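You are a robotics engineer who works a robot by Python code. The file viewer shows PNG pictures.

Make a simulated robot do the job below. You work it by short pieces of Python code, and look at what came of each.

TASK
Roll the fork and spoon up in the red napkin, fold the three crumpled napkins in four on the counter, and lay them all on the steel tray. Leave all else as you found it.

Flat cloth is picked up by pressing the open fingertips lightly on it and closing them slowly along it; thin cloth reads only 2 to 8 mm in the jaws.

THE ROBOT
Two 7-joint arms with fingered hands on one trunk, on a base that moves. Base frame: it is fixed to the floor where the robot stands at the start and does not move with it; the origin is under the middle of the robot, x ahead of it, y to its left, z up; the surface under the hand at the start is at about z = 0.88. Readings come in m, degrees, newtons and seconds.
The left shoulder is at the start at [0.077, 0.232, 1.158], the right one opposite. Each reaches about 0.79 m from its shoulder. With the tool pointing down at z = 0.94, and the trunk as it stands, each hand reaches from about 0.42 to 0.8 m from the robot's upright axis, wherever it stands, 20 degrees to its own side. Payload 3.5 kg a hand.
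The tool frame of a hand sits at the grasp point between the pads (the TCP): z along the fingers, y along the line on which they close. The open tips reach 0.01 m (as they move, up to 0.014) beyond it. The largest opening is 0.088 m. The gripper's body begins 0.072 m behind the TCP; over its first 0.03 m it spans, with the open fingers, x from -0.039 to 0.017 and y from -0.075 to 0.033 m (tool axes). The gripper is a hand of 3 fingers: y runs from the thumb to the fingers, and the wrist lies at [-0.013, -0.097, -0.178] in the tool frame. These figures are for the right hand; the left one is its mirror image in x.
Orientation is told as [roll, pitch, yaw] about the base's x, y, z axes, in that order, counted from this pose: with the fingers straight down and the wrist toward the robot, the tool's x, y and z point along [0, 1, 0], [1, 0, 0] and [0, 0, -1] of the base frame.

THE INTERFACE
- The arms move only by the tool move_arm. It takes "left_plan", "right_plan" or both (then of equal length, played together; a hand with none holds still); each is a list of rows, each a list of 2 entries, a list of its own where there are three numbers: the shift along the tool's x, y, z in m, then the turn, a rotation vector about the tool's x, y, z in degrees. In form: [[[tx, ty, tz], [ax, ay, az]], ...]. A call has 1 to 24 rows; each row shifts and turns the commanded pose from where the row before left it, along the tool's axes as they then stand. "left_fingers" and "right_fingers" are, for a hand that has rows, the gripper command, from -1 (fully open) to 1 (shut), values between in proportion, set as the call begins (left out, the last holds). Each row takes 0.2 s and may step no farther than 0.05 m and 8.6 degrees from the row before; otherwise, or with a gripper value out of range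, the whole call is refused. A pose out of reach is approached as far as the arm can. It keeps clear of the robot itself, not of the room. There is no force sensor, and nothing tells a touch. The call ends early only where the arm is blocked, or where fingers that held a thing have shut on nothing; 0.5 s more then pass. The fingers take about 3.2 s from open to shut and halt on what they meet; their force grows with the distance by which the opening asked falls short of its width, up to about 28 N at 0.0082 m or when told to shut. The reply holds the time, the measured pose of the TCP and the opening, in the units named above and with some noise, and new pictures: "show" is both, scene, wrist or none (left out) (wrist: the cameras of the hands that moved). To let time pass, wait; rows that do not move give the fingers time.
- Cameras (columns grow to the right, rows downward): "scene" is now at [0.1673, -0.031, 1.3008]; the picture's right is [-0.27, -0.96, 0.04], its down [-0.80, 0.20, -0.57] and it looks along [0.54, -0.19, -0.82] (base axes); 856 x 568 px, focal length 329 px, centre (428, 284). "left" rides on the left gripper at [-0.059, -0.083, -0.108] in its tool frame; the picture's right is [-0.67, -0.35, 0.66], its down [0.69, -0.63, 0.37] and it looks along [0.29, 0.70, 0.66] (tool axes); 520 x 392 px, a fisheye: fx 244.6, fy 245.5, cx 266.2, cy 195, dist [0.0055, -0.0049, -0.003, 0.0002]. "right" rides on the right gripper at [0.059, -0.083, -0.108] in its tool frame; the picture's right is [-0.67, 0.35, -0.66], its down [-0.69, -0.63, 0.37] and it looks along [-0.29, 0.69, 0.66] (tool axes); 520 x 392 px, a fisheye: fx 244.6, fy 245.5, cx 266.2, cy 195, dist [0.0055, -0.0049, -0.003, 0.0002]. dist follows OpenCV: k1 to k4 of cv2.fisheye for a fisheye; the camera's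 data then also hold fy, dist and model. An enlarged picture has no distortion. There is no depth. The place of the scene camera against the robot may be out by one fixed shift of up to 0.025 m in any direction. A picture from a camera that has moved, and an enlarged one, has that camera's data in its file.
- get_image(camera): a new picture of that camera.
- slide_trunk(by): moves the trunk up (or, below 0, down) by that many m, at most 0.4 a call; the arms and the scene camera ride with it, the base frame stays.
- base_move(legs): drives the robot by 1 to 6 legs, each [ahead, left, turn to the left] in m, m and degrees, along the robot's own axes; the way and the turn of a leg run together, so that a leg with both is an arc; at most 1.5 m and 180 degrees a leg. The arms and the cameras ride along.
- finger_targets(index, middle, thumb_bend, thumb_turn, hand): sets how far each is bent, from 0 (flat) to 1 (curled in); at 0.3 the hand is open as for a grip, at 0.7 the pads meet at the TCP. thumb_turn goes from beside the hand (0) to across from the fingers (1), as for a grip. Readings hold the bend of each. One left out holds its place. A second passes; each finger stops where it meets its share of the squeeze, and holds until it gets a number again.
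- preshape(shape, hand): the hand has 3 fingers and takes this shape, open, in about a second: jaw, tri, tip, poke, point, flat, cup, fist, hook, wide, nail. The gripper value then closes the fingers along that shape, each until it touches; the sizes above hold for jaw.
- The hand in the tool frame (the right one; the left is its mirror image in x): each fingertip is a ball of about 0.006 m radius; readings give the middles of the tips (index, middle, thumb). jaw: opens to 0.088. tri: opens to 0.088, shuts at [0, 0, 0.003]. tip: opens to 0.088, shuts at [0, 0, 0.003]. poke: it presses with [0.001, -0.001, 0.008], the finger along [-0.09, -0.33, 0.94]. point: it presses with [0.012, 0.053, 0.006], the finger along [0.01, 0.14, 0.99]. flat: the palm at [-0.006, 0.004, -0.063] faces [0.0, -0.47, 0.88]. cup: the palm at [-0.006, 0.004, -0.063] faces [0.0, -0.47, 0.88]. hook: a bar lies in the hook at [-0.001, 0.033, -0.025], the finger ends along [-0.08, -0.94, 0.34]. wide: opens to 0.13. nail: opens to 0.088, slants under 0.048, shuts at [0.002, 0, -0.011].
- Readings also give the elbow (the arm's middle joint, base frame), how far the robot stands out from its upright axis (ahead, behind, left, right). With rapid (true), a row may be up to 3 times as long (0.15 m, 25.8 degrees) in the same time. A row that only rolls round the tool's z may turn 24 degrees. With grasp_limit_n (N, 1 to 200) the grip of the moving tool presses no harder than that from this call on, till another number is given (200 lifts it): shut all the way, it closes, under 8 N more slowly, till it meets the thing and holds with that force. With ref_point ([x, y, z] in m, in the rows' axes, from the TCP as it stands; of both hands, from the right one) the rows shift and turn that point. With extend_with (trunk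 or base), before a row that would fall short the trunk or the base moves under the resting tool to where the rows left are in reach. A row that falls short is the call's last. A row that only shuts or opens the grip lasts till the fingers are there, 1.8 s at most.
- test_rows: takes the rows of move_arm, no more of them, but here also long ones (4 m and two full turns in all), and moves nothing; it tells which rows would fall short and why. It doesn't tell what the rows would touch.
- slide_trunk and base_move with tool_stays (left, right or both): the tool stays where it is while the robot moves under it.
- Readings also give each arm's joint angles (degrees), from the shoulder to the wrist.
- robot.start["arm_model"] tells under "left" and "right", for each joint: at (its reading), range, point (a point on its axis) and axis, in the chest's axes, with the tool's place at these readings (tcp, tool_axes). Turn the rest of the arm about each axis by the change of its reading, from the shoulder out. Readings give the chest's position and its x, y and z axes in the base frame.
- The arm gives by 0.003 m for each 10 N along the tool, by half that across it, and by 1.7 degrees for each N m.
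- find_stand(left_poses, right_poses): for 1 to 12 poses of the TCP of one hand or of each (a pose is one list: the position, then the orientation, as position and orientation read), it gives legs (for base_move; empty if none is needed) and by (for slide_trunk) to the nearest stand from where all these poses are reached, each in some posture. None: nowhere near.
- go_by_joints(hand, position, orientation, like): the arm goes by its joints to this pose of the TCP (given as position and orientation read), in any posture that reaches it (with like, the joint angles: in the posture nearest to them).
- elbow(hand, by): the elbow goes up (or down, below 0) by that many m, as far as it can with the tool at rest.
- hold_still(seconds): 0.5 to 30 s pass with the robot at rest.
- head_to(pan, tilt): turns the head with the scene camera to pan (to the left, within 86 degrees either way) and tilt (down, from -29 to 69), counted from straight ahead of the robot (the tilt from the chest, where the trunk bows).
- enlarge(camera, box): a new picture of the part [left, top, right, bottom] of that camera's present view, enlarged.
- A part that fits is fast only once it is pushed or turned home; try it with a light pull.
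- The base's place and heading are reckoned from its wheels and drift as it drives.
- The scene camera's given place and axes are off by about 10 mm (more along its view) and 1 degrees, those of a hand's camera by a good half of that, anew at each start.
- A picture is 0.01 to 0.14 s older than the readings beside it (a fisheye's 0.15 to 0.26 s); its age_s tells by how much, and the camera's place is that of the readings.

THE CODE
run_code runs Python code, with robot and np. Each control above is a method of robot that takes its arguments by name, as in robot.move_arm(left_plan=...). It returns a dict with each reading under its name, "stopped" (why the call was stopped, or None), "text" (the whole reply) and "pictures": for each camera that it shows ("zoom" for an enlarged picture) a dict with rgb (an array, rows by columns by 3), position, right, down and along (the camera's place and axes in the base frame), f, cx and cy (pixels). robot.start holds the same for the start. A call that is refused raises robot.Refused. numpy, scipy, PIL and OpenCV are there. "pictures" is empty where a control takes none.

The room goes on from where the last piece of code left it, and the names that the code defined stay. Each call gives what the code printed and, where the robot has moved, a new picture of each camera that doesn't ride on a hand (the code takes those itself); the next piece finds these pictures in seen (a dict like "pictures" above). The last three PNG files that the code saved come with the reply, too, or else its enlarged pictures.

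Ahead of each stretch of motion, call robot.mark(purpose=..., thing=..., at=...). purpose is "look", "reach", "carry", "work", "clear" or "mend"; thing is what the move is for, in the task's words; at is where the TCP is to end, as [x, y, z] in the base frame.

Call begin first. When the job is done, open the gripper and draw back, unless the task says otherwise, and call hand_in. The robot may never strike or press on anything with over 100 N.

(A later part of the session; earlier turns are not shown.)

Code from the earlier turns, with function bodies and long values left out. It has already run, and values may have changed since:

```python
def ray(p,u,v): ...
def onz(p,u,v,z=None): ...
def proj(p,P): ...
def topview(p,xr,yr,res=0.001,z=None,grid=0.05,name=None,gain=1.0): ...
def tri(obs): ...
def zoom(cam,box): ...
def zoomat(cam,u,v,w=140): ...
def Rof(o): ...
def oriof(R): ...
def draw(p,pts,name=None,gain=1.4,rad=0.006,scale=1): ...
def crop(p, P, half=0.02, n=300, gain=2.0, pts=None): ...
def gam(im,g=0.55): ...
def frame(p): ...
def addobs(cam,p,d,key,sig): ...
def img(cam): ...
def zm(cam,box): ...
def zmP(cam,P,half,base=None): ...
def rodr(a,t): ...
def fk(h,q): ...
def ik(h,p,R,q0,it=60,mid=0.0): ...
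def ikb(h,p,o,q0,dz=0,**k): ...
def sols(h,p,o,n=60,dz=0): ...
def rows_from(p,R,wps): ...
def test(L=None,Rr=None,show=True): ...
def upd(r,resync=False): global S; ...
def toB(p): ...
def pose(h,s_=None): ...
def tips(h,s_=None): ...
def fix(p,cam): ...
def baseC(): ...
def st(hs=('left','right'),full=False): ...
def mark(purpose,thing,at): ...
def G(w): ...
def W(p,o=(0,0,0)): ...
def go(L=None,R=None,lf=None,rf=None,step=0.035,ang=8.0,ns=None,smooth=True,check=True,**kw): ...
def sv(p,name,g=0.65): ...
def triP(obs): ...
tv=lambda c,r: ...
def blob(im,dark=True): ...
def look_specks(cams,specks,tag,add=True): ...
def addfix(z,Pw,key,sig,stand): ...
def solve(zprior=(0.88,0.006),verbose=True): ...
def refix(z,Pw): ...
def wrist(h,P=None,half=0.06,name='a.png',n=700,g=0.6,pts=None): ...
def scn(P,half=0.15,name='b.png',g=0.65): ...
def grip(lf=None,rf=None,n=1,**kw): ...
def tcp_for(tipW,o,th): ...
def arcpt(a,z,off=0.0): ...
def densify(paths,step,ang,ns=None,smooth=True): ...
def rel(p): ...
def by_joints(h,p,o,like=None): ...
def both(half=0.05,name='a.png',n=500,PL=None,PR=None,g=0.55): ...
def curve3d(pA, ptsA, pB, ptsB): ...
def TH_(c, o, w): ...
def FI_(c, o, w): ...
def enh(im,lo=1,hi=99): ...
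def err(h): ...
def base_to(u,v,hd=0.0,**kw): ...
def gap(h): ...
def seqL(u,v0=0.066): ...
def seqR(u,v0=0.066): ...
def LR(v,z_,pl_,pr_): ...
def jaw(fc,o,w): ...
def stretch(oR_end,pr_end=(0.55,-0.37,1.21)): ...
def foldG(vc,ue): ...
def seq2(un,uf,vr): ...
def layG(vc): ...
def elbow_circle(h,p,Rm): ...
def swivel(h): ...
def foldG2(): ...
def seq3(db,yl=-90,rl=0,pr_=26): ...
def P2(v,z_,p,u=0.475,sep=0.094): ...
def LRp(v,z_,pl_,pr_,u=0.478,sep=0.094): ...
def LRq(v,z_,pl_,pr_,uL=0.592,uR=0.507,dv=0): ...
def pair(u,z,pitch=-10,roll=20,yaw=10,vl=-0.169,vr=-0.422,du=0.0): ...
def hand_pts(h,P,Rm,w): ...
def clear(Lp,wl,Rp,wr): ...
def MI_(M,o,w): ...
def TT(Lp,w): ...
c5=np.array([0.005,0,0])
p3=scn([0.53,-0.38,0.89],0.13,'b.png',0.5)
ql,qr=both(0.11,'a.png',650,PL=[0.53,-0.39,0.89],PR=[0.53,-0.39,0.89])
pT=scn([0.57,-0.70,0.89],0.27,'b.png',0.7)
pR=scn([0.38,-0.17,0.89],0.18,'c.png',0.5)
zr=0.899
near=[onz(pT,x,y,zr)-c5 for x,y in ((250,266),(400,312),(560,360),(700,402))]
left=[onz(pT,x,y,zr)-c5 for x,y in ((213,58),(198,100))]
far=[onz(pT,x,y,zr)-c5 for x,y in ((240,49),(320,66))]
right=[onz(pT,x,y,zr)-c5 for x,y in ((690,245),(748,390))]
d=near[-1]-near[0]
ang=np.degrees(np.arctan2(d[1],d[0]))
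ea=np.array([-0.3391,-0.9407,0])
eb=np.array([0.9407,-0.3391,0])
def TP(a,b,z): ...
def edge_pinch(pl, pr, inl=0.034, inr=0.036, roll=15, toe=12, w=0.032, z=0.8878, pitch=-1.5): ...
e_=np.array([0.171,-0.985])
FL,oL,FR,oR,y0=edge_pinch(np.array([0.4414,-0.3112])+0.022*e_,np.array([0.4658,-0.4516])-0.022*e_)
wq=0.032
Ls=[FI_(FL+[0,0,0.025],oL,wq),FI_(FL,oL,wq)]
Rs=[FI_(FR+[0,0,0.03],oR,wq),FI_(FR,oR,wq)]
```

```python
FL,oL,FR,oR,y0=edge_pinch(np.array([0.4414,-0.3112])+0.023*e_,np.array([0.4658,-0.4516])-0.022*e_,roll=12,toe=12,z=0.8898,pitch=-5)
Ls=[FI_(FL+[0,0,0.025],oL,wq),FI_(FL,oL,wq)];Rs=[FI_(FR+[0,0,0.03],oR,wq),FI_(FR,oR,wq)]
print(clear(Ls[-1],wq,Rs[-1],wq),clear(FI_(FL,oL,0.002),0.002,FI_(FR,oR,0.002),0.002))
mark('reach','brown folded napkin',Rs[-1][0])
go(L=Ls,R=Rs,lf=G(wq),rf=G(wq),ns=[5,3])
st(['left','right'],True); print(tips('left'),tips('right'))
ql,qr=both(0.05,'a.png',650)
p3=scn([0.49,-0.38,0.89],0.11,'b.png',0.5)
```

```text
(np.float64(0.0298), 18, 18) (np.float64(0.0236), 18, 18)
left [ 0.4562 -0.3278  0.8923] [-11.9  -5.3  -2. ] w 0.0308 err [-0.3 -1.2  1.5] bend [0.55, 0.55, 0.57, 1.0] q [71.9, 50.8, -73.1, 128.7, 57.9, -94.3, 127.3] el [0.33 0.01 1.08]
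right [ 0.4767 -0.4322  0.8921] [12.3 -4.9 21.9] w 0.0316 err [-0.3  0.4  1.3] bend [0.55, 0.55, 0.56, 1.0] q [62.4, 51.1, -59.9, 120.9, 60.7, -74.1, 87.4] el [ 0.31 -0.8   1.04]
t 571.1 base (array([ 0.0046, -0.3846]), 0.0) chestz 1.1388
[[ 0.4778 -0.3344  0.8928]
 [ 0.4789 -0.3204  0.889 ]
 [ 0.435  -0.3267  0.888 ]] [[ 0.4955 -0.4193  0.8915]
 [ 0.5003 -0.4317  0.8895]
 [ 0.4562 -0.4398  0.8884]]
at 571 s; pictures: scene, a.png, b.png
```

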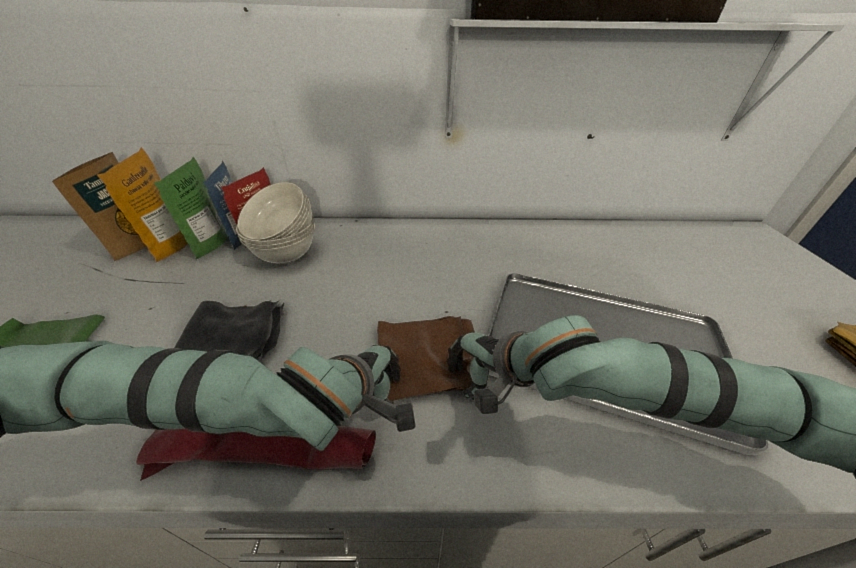

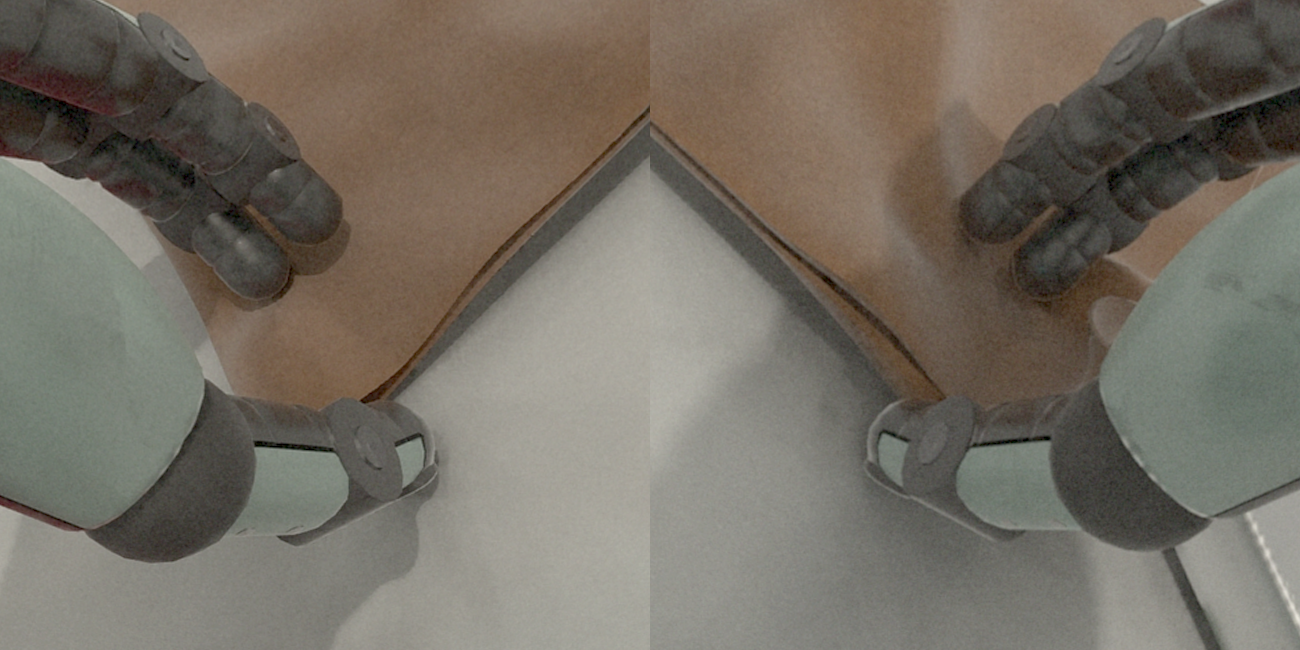

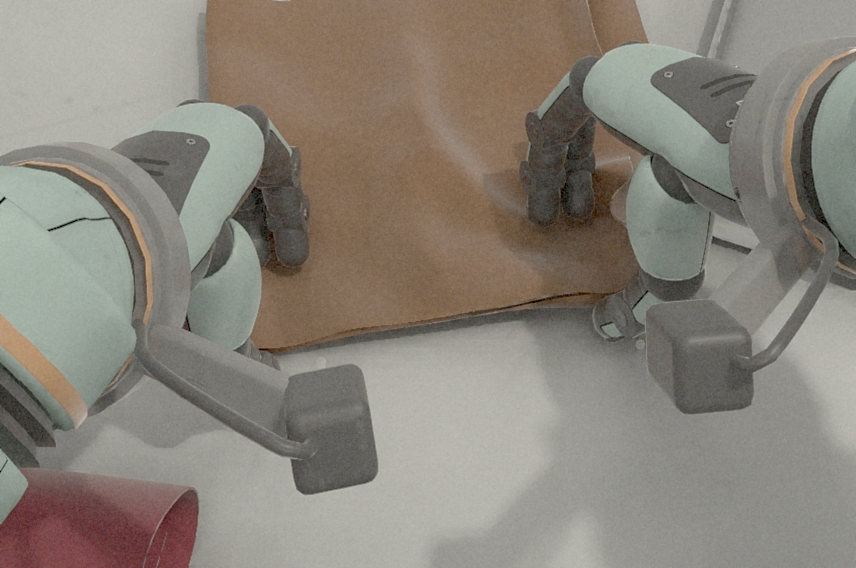

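```python
dz=np.array([0,0,-0.001])
Lc=FI_(FL+dz,oL,0.003); Rc=FI_(FR+dz,oR,0.003)
mark('carry','brown folded napkin',Rc[0]+[0,0,0.03])
go(L=[Lc],R=[Rc],lf=1,rf=1,ns=[6],smooth=False,grasp_limit_n=10)
grip(lf=1,rf=1)
print(gap('left'),gap('right'))
ql,qr=both(0.04,'c.png',600)
n_=np.array([np.cos(np.radians(y0)),np.sin(np.radians(y0)),0])
up=np.array([0,0,1.0])
go(L=[W(Lc[0]+0.035*up+0.005*n_,oL)],R=[W(Rc[0]+0.035*up+0.005*n_,oR)],ns=[4])
print(gap('left'),gap('right'))
ql,qr=both(0.06,'a.png',650)
p3=scn([0.49,-0.38,0.90],0.11,'b.png',0.5)
```

```text
[11.9 11.7] [13.1 17.7]
[11.9 11.7] [13.1 16.7]
at 575 s; pictures: scene, c.png, a.png, b.png
```

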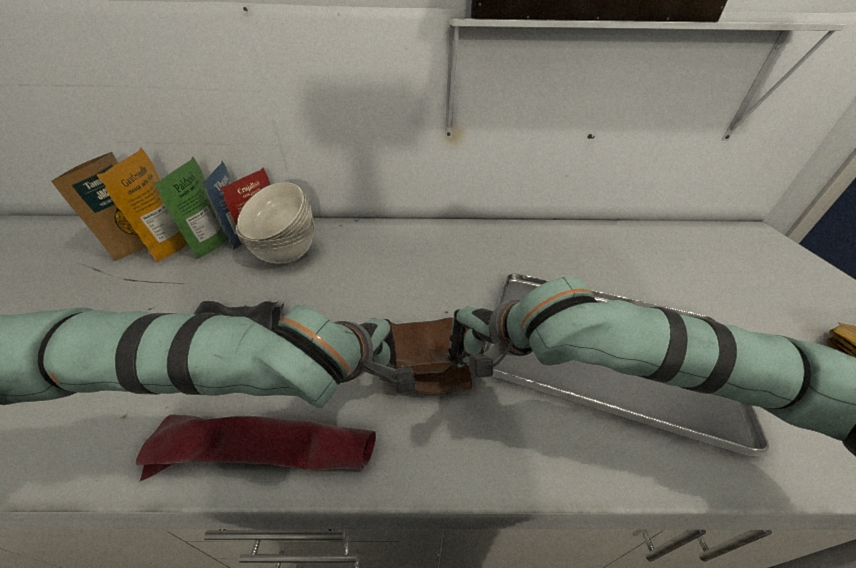

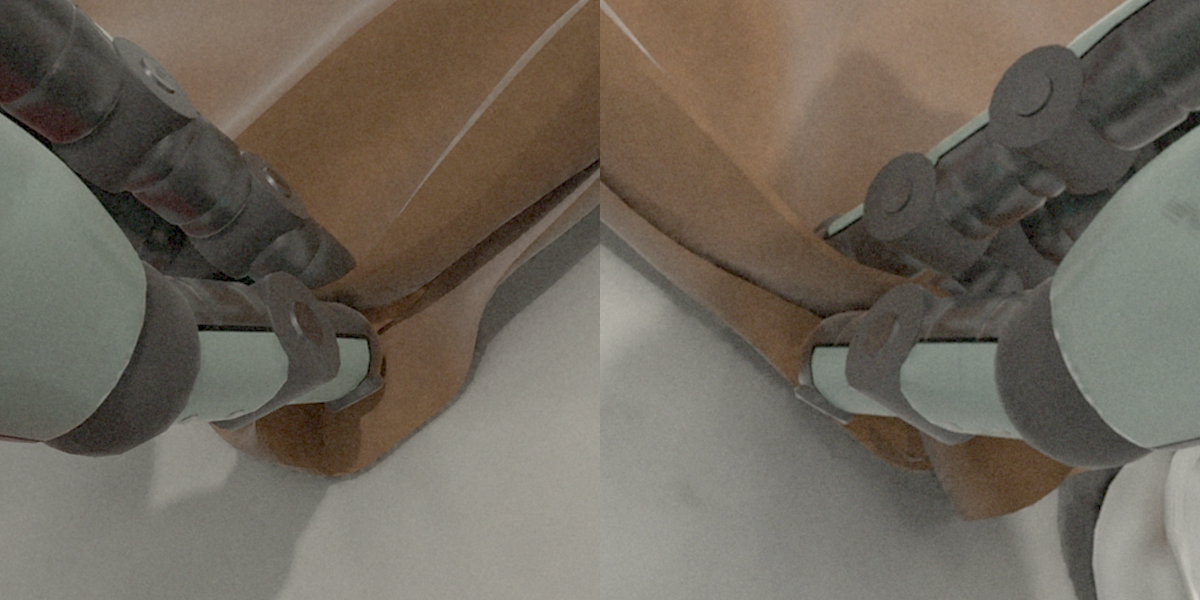

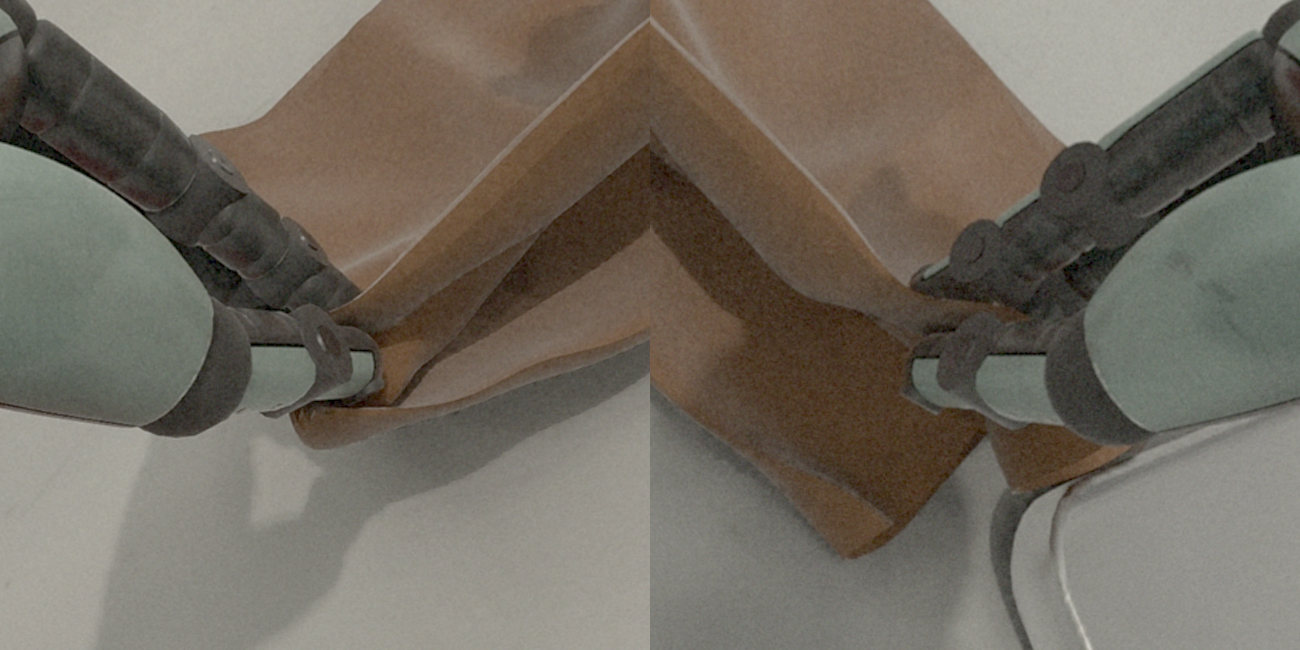

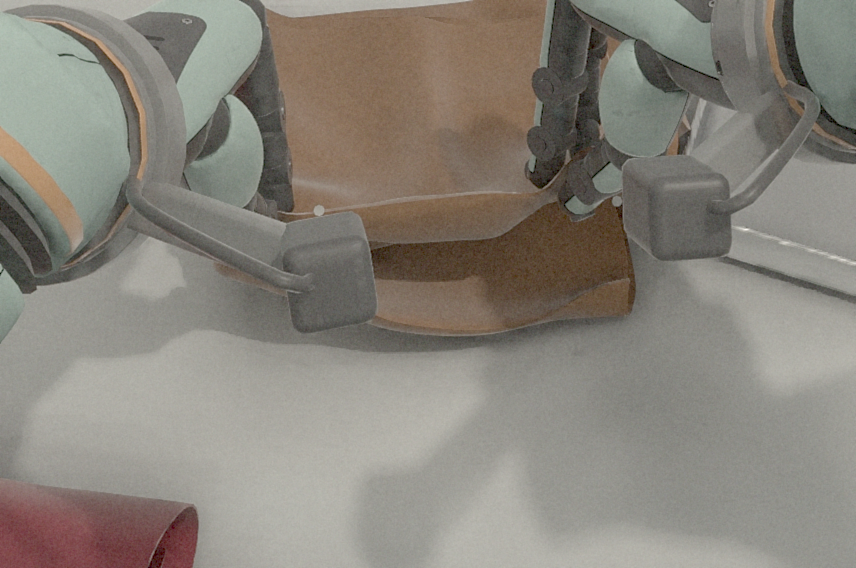

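```python
e3=np.array([0.171,-0.985,0])
PL=pose('left')[0]; print(PL,pose('right')[0])
wr=0.036
L1=W(Lc[0]+0.045*up+0.008*n_+0.004*e3,[-16,-5,-6]); L2=W(Lc[0]+0.062*up+0.014*n_+0.010*e3,[-20,-5,-8])
oR2=[12,-24,20]
R1=W(Rc[0]+0.026*up-0.010*n_,[12,-12,21]); R2=TH_([0.440,-0.425,0.893],oR2,wr)
print(clear(L1,0,R1,wr),clear(L2,0,R2,wr),clear(L2,0,TH_([0.485,-0.40,0.889],oR2,wr),wr))
print('cam',R2[0]+R2[1]@np.array([0.063,-0.092,-0.117]),'knuckle',R2[0]+R2[1]@np.array([0,-0.045,-0.065]))
test([L1,L2],[R1,R2])
```

```text
[ 0.476  -0.3274  0.9267] [ 0.496  -0.4253  0.926 ]
(np.float64(0.0487), 18, 18) (np.float64(0.0552), 0, 1) (np.float64(0.0416), 0, 2)
cam [ 0.3195 -0.4297  0.9842] knuckle [ 0.4017 -0.4539  0.9449]
ok
at 575 s; pictures: scene
```

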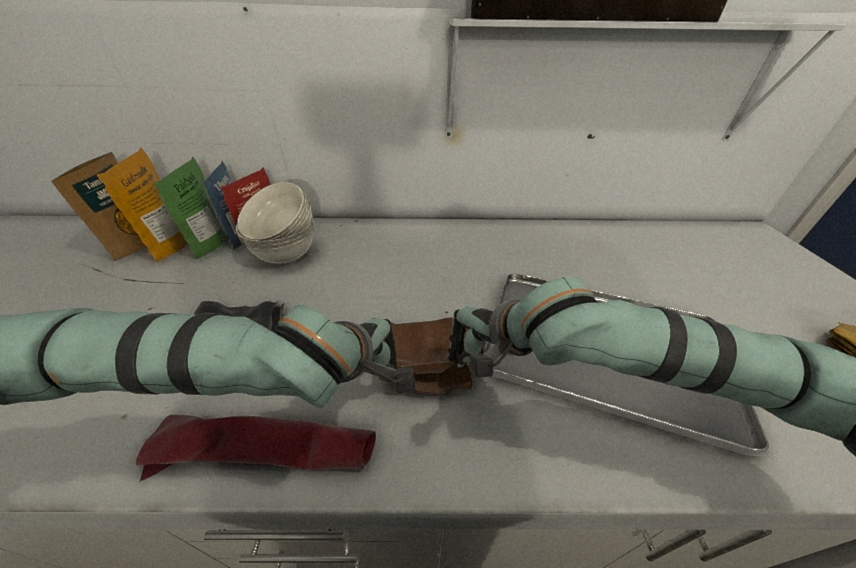

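```python
mark('mend','brown folded napkin',R2[0])
R1=W(Rc[0]+0.022*up-0.012*n_,[12,-12,21])
go(R=[R1],rf=G(wr),ns=[6],smooth=False)
go(L=[L1,L2],R=[TH_([0.440,-0.432,0.903],[12,-20,20],wr),R2],ns=[3,3])
st(['left','right'],True); print(gap('left'),tips('right'))
ql,qr=both(0.08,'a.png',650,PL=[0.48,-0.38,0.91],PR=[0.48,-0.39,0.905])
p3=scn([0.49,-0.38,0.90],0.11,'b.png',0.5)
```

```text
left [ 0.4866 -0.3354  0.9535] [-20.   -5.2  -7.9] w 0.0 err [ 0.2 -0.8  0.4] bend [0.7, 0.72, 0.7, 1.0] q [75.0, 57.0, -65.3, 125.1, 64.4, -76.1, 111.3] el [0.32 0.03 1.11]
right [ 0.4605 -0.4174  0.9044] [ 12.  -24.   19.9] w 0.035 err [ 0.5  0.9 -0.7] bend [0.54, 0.54, 0.55, 1.0] q [50.4, 48.2, -58.4, 131.1, 29.2, -75.0, 96.0] el [ 0.27 -0.8   0.99]
t 578.2 base (array([ 0.0046, -0.3846]), 0.0) chestz 1.139
[11.9 11.7] [[ 0.4799 -0.4053  0.9127]
 [ 0.4863 -0.4175  0.9093]
 [ 0.4393 -0.4257  0.8923]]
at 578 s; pictures: scene, a.png, b.png
```

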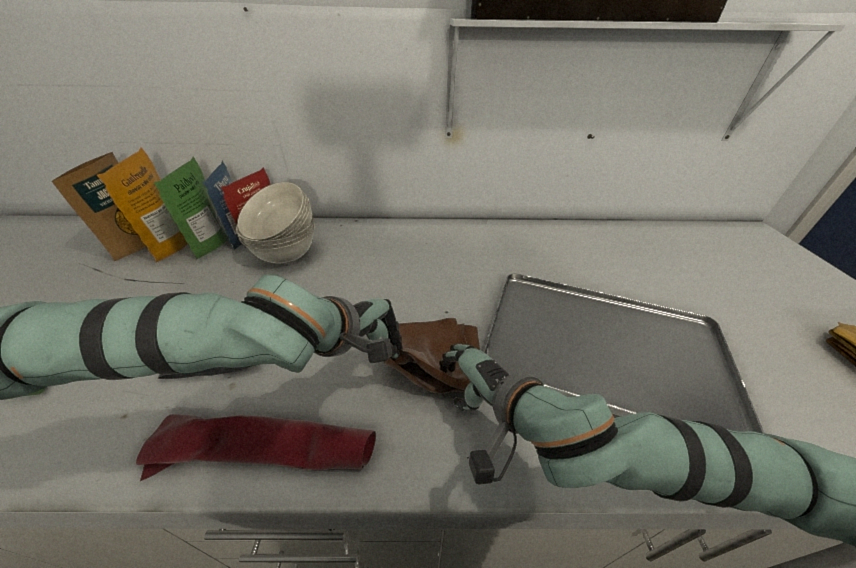

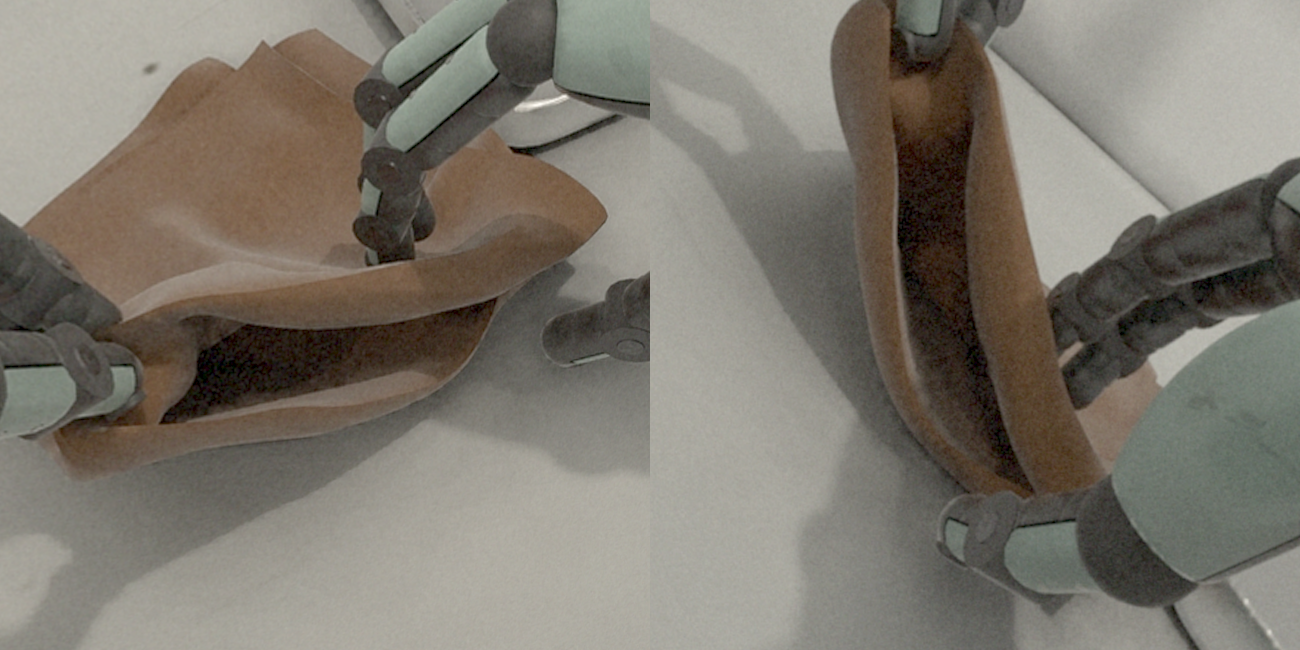

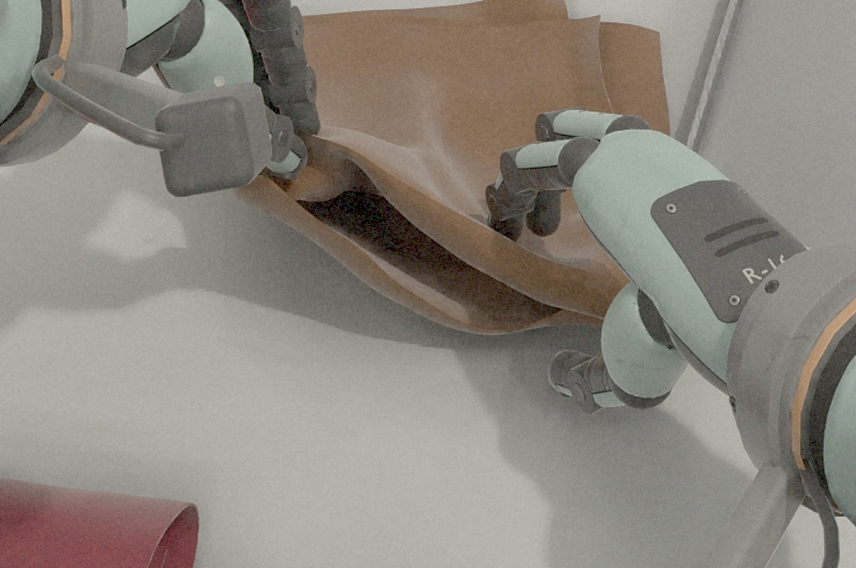

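```python
polyR=[(x-650,y) for x,y in ((833,50),(850,150),(862,270),(880,370),(910,430),(965,490),(1000,520))]
polyL=[(80,478),(200,455),(330,432),(420,400),(465,365),(495,305),(520,285)]
ptsS=[(262,208),(300,232),(340,260),(380,290),(440,325),(490,334),(540,328)]
print('lower lip S/R');print(curve3d(p3,ptsS,qr,polyR))
print('lower lip R/L');print(curve3d(qr,polyR[:-1],ql,polyL))
print('lower lip S/L');print(curve3d(p3,ptsS,ql,polyL))
upR=[(x-650,y) for x,y in ((968,130),(968,250),(985,350),(1010,440),(1035,495))]
upL=[(185,318),(260,326),(340,328),(430,315),(495,298),(570,255),(606,215)]
print('upper lip');print(curve3d(qr,upR,ql,upL))
```

```text
lower lip S/R
[[ 0.4892 -0.3243  0.9155  0.    ]
 [ 0.4858 -0.3367  0.9075  0.    ]
 [ 0.4808 -0.35    0.8993  0.    ]
 [ 0.4732 -0.3635  0.8938  0.    ]
 [ 0.4666 -0.3835  0.8841  0.    ]
 [ 0.4666 -0.4003  0.8792  0.    ]
 [ 0.471  -0.4173  0.8762  0.    ]]
lower lip R/L
[[ 0.4782 -0.3175  0.9307  0.    ]
 [ 0.4664 -0.3431  0.9199  0.    ]
 [ 0.4591 -0.3662  0.9042  0.    ]
 [ 0.4571 -0.3849  0.8908  0.    ]
 [ 0.4569 -0.3993  0.8859  0.    ]
 [ 0.4621 -0.4173  0.8823  0.    ]]
lower lip S/L
[[ 0.446  -0.3323  0.9746  0.    ]
 [ 0.4386 -0.3436  0.9739  0.    ]
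 [ 0.4343 -0.3548  0.9672  0.    ]
 [ 0.4416 -0.3653  0.9418  0.    ]
 [ 0.447  -0.3833  0.9153  0.    ]
 [ 0.4503 -0.3991  0.9055  0.    ]
 [ 0.4584 -0.4157  0.8963  0.    ]]
upper lip
[[ 0.4831 -0.357   0.9383  0.    ]
 [ 0.4697 -0.3797  0.9217  0.    ]
 [ 0.4634 -0.399   0.9103  0.    ]
 [ 0.4583 -0.4169  0.9021  0.    ]
 [ 0.4578 -0.4288  0.8976  0.    ]]
at 578 s; pictures: none, as the robot has not moved
```

```python
wr=0.06
oA=[22,-27,4]; oB=[16,-25,14]
Rs=[TH_([0.438,-0.405,0.893],[18,-26,10],wr),TH_([0.440,-0.374,0.8895],oA,wr),TH_([0.474,-0.373,0.8895],oA,wr),TH_([0.481,-0.418,0.891],oB,wr)]
Lnow=W(pose('left')[0],[-20,-5,-8])
for r_ in Rs:
    print(clear(Lnow,0,r_,wr),'fing',r_[0]+r_[1]@np.array([0,wr/2+0.006,0.003]),'cam',r_[0]+r_[1]@np.array([0.063,-0.092,-0.117]),'knuck',r_[0]+r_[1]@np.array([0,-0.055,-0.06]))
test(None,Rs)
```

```text
(np.float64(0.0388), 0, 1) fing [ 0.5021 -0.3935  0.9242] cam [ 0.3271 -0.4012  0.9882] knuck [ 0.3991 -0.4315  0.9382]
(np.float64(0.0174), 0, 1) fing [ 0.5044 -0.3693  0.9219] cam [ 0.3286 -0.3681  0.9839] knuck [ 0.3987 -0.4004  0.9326]
(np.float64(0.0328), 1, 2) fing [ 0.5384 -0.3683  0.9219] cam [ 0.3626 -0.3671  0.9839] knuck [ 0.4327 -0.3994  0.9326]
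(np.float64(0.0635), 1, 2) fing [ 0.5447 -0.402   0.9211] cam [ 0.371  -0.417   0.9873] knuck [ 0.444  -0.445   0.9375]
ok
at 578 s; pictures: scene
```

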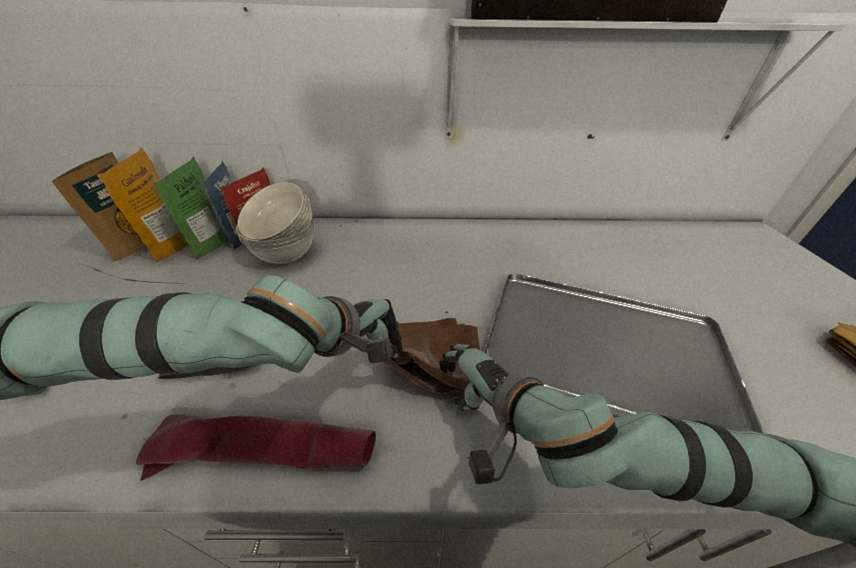

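```python
Rs=[TH_([0.438,-0.405,0.893],[18,-26,10],wr),TH_([0.441,-0.374,0.8903],oA,wr),TH_([0.474,-0.373,0.8903],oA,wr)]
mark('reach','brown folded napkin',Rs[-1][0])
go(R=Rs,rf=G(wr),ns=[3,2,4])
st(['right'],True); print(gap('left'),tips('right'))
ql,qr=both(0.07,'a.png',650,PL=[0.48,-0.38,0.91],PR=[0.48,-0.385,0.905])
```

```text
right [ 0.5053 -0.3711  0.9081] [ 22.  -26.8   3.9] w 0.0602 err [ 0.1  0.6 -0.7] bend [0.43, 0.43, 0.43, 0.99] q [50.0, 33.7, -56.4, 119.8, 20.1, -81.3, 107.2] el [ 0.29 -0.73  0.95]
t 580.5 base (array([ 0.0046, -0.3845]), 0.0) chestz 1.1388
[11.9 11.7] [[ 0.5374 -0.363   0.9235]
 [ 0.5415 -0.3766  0.9182]
 [ 0.4728 -0.3724  0.8905]]
at 581 s; pictures: scene, a.png
```

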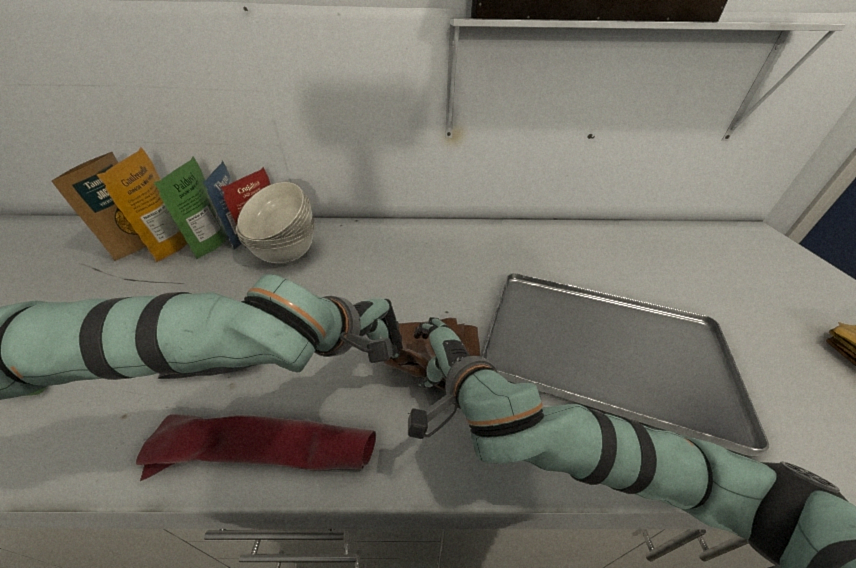

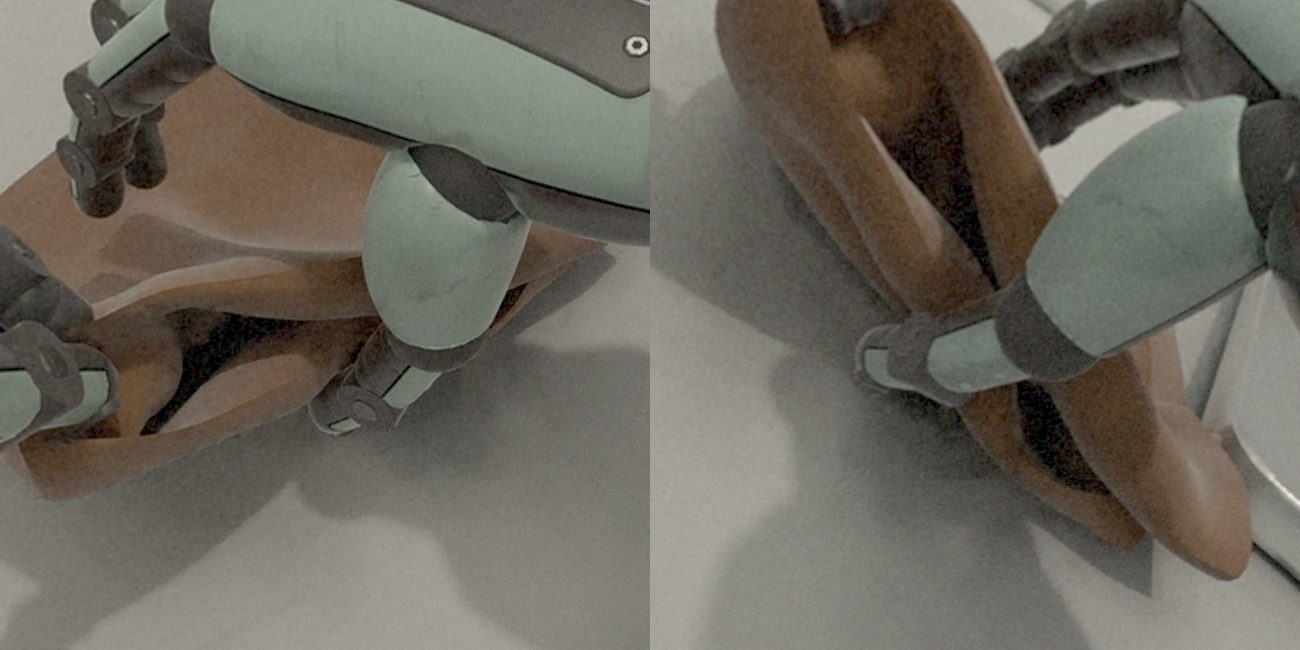

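```python
r=robot.elbow(hand='right',by=0.09); upd(r)
st(['right'],True)
oB=[16,-27,14]
Rs=[TH_([0.478,-0.395,0.8905],[19,-27,9],wr),TH_([0.483,-0.417,0.8905],oB,wr)]
test(None,Rs)
go(R=Rs,ns=[3,3])
st(['right'],True); print(gap('left'),tips('right'))
ql,qr=both(0.07,'a.png',650,PL=[0.48,-0.39,0.91],PR=[0.48,-0.40,0.905])
p3=scn([0.49,-0.38,0.90],0.11,'b.png',0.5)
```

```text
right [ 0.5053 -0.3703  0.9088] [ 22.2 -26.9   3.8] w 0.0602 err [0.1 1.4 0. ] bend [0.43, 0.43, 0.43, 0.99] q [68.2, 41.7, -76.1, 120.2, 22.2, -82.3, 130.0] el [ 0.33 -0.75  1.04]
t 581.6 base (array([ 0.0046, -0.3845]), 0.0) chestz 1.1396
ok
right [ 0.5135 -0.4089  0.9086] [ 16.  -26.7  14. ] w 0.0602 err [ 0.1  1.2 -0.5] bend [0.43, 0.43, 0.43, 0.99] q [71.1, 51.7, -78.8, 121.7, 20.9, -67.1, 119.7] el [ 0.32 -0.79  1.07]
t 583.0 base (array([ 0.0046, -0.3845]), 0.0) chestz 1.1396
[11.9 11.7] [[ 0.544  -0.3953  0.9234]
 [ 0.5499 -0.4087  0.9194]
 [ 0.4817 -0.4159  0.891 ]]
at 583 s; pictures: scene, a.png, b.png
```

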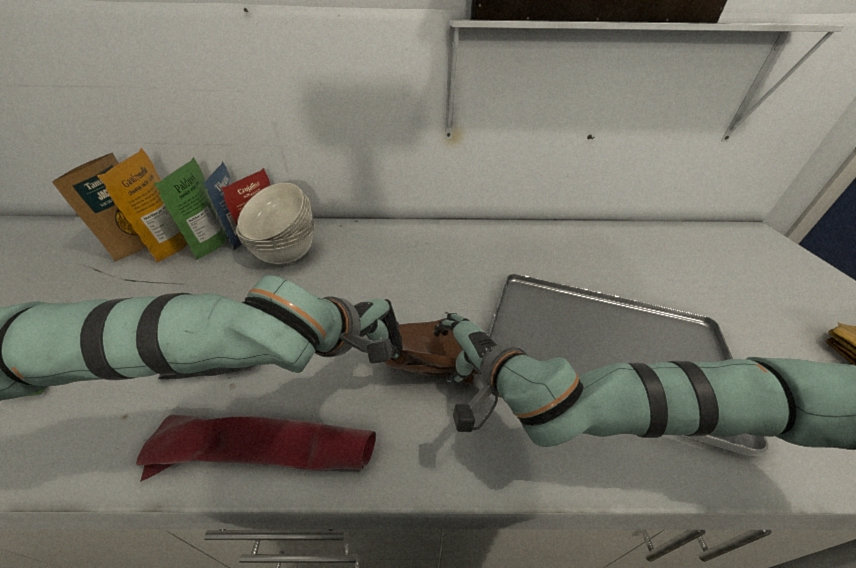

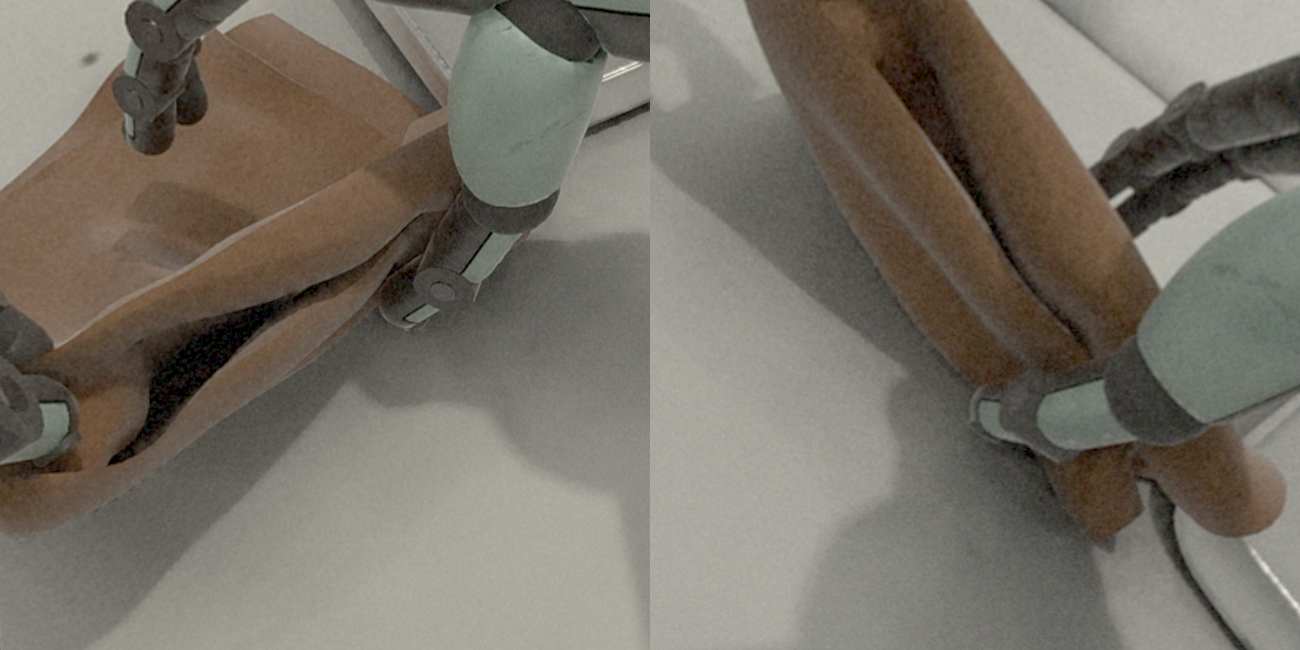

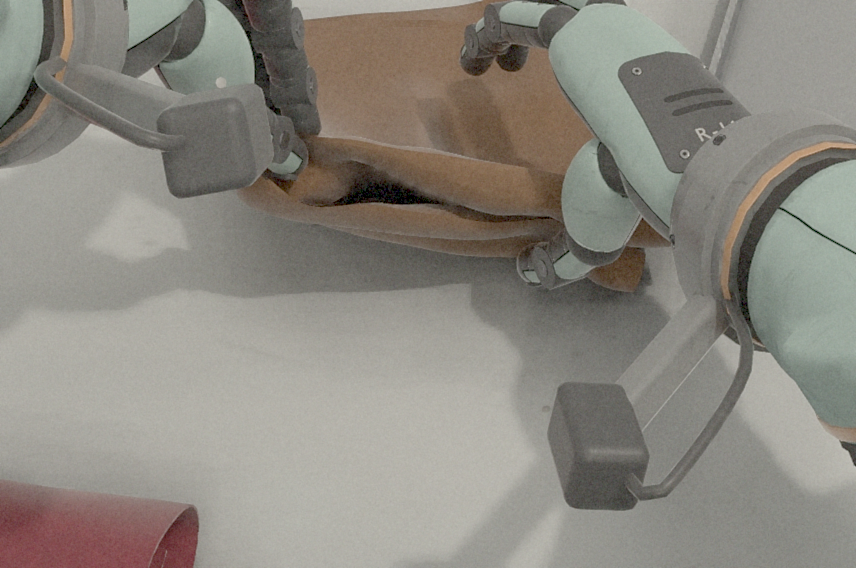

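```python
oC=[14,-18,16]
Rc=TH_([0.484,-0.417,0.892],oC,0.004)
mark('carry','brown folded napkin',Rc[0]+[0,0,0.05])
go(R=[Rc],rf=1,ns=[11],smooth=False,grasp_limit_n=10)
grip(rf=1)
print(gap('right'),Rc[0])
Ls=[W([0.487,-0.331,0.955],[-16,-6,-6])]; Rs=[W(Rc[0]+[0.006,-0.004,0.05],[14,-10,18])]
print(clear(Ls[0],0,Rs[0],0))
go(L=Ls,R=Rs,ns=[5])
print(gap('left'),gap('right'),pose('left')[0],pose('right')[0])
ql,qr=both(0.08,'a.png',650,PL=[0.49,-0.38,0.93],PR=[0.49,-0.39,0.93])
p3=scn([0.49,-0.38,0.92],0.11,'b.png',0.5)
```

```text
[12.5 14.6] [ 0.4909 -0.4156  0.8968]
(np.float64(0.029), 18, 18)
[11.9 11.7] [11.9 13.6] [ 0.4875 -0.3323  0.9554] [ 0.4978 -0.4183  0.9462]
at 588 s; pictures: scene, a.png, b.png
```

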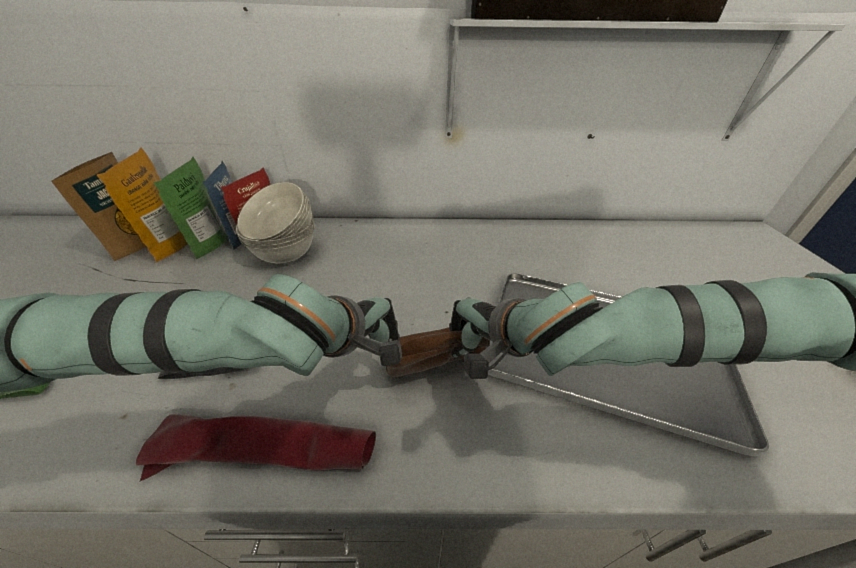

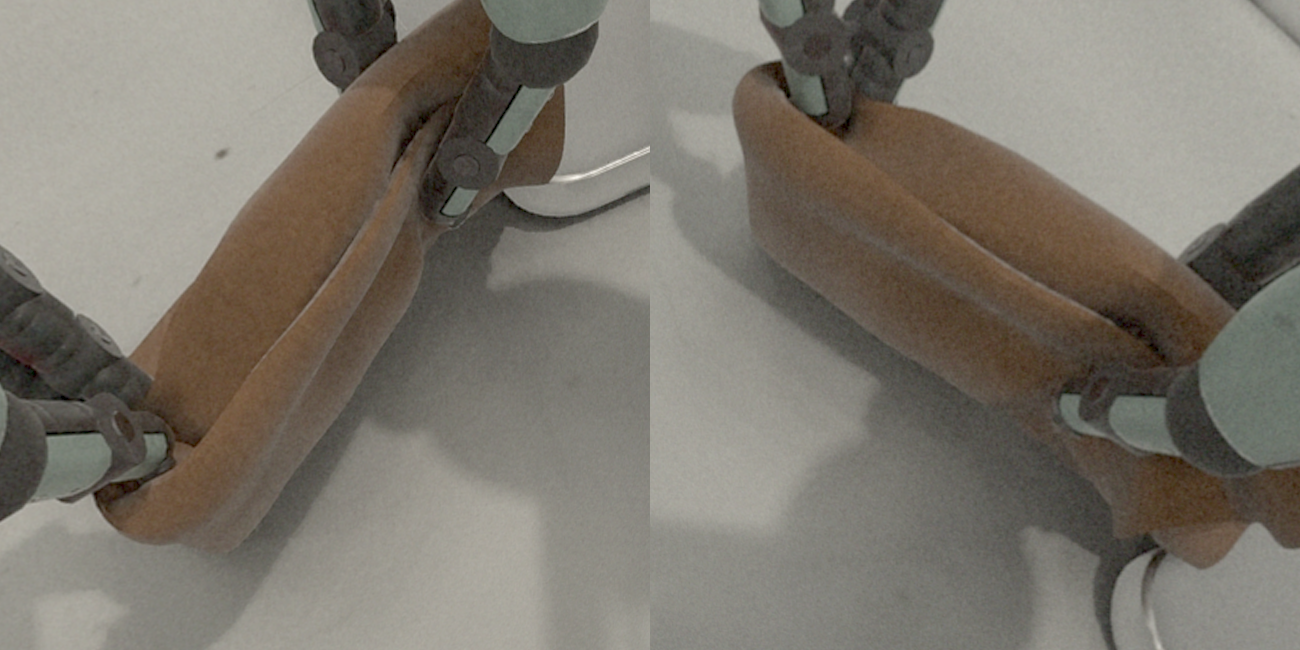

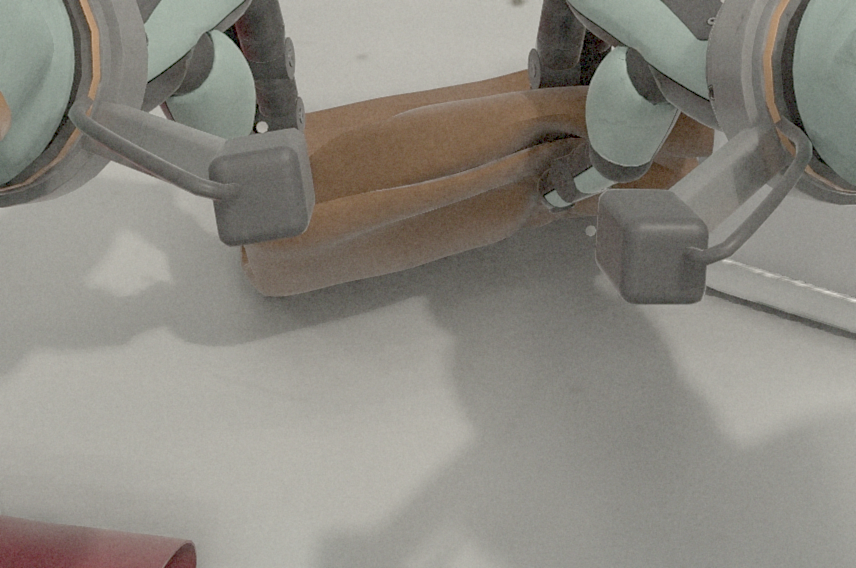

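```python
def duo(c,yaw,z=None,sp=0.087,pitch=-8,roll=15,toe=12,dzl=0.0,dnl=0.0):
    n=np.array([np.cos(np.radians(yaw)),np.sin(np.radians(yaw)),0]); l=np.array([-n[1],n[0],0])
    c=np.array(c,float)
    return W(c+l*sp/2+[0,0,dzl]+dnl*n,[-roll,pitch,yaw-toe]),W(c-l*sp/2,[roll,pitch,yaw+toe])
pp=[duo([0.52,-0.372,1.0],5,dzl=0.005),duo([0.56,-0.372,1.045],0,dzl=0.003),duo([0.60,-0.385,1.07],-8,dzl=0.002)]
Ls=[a for a,b in pp];Rs=[b for a,b in pp]
print([clear(a,0,b,0) for a,b in pp])
test(Ls,Rs)
mark('carry','brown folded napkin',TP(0.385,0.738,0.895))
go(L=Ls,R=Rs,ns=[3,3,3])
print(gap('left'),gap('right'))
p3=scn([0.60,-0.385,1.0],0.14,'c.png',0.5)
r=base_to(0.0,-0.58)
st(['left','right'],True); print(gap('left'),gap('right'))
P=(pose('left')[0]+pose('right')[0])/2
p3=scn(P+[0,-0.05,-0.1],0.26,'b.png',0.55)
ql,qr=both(0.12,'a.png',650,PL=P+[0,0,-0.07],PR=P+[0,0,-0.07])
```

```text
[(np.float64(0.0247), 18, 18), (np.float64(0.0246), 18, 18), (np.float64(0.0246), 18, 18)]
ok
[11.9 11.7] [11.9 13.6]
left [ 0.602  -0.5438  1.0723] [-14.7  -7.9 -20.1] w 0.0 err [0. 0. 0.] bend [0.7, 0.72, 0.7, 1.0] q [89.8, 50.1, -58.1, 92.6, 90.6, -70.7, 68.5] el [ 0.35 -0.22  1.17]
right [ 0.5901 -0.6279  1.0692] [15.1 -7.8  3.9] w 0.0 err [0. 0. 0.] bend [0.7, 0.71, 0.7, 1.0] q [106.3, 54.6, -81.4, 100.6, 84.0, -67.3, 99.5] el [ 0.34 -0.95  1.24]
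t 593.0 base (array([-0.0043, -0.5796]), 0.20000000000000107) chestz 1.139
[11.9 11.7] [11.9 13.6]
at 593 s; pictures: scene, c.png, b.png, a.png
```

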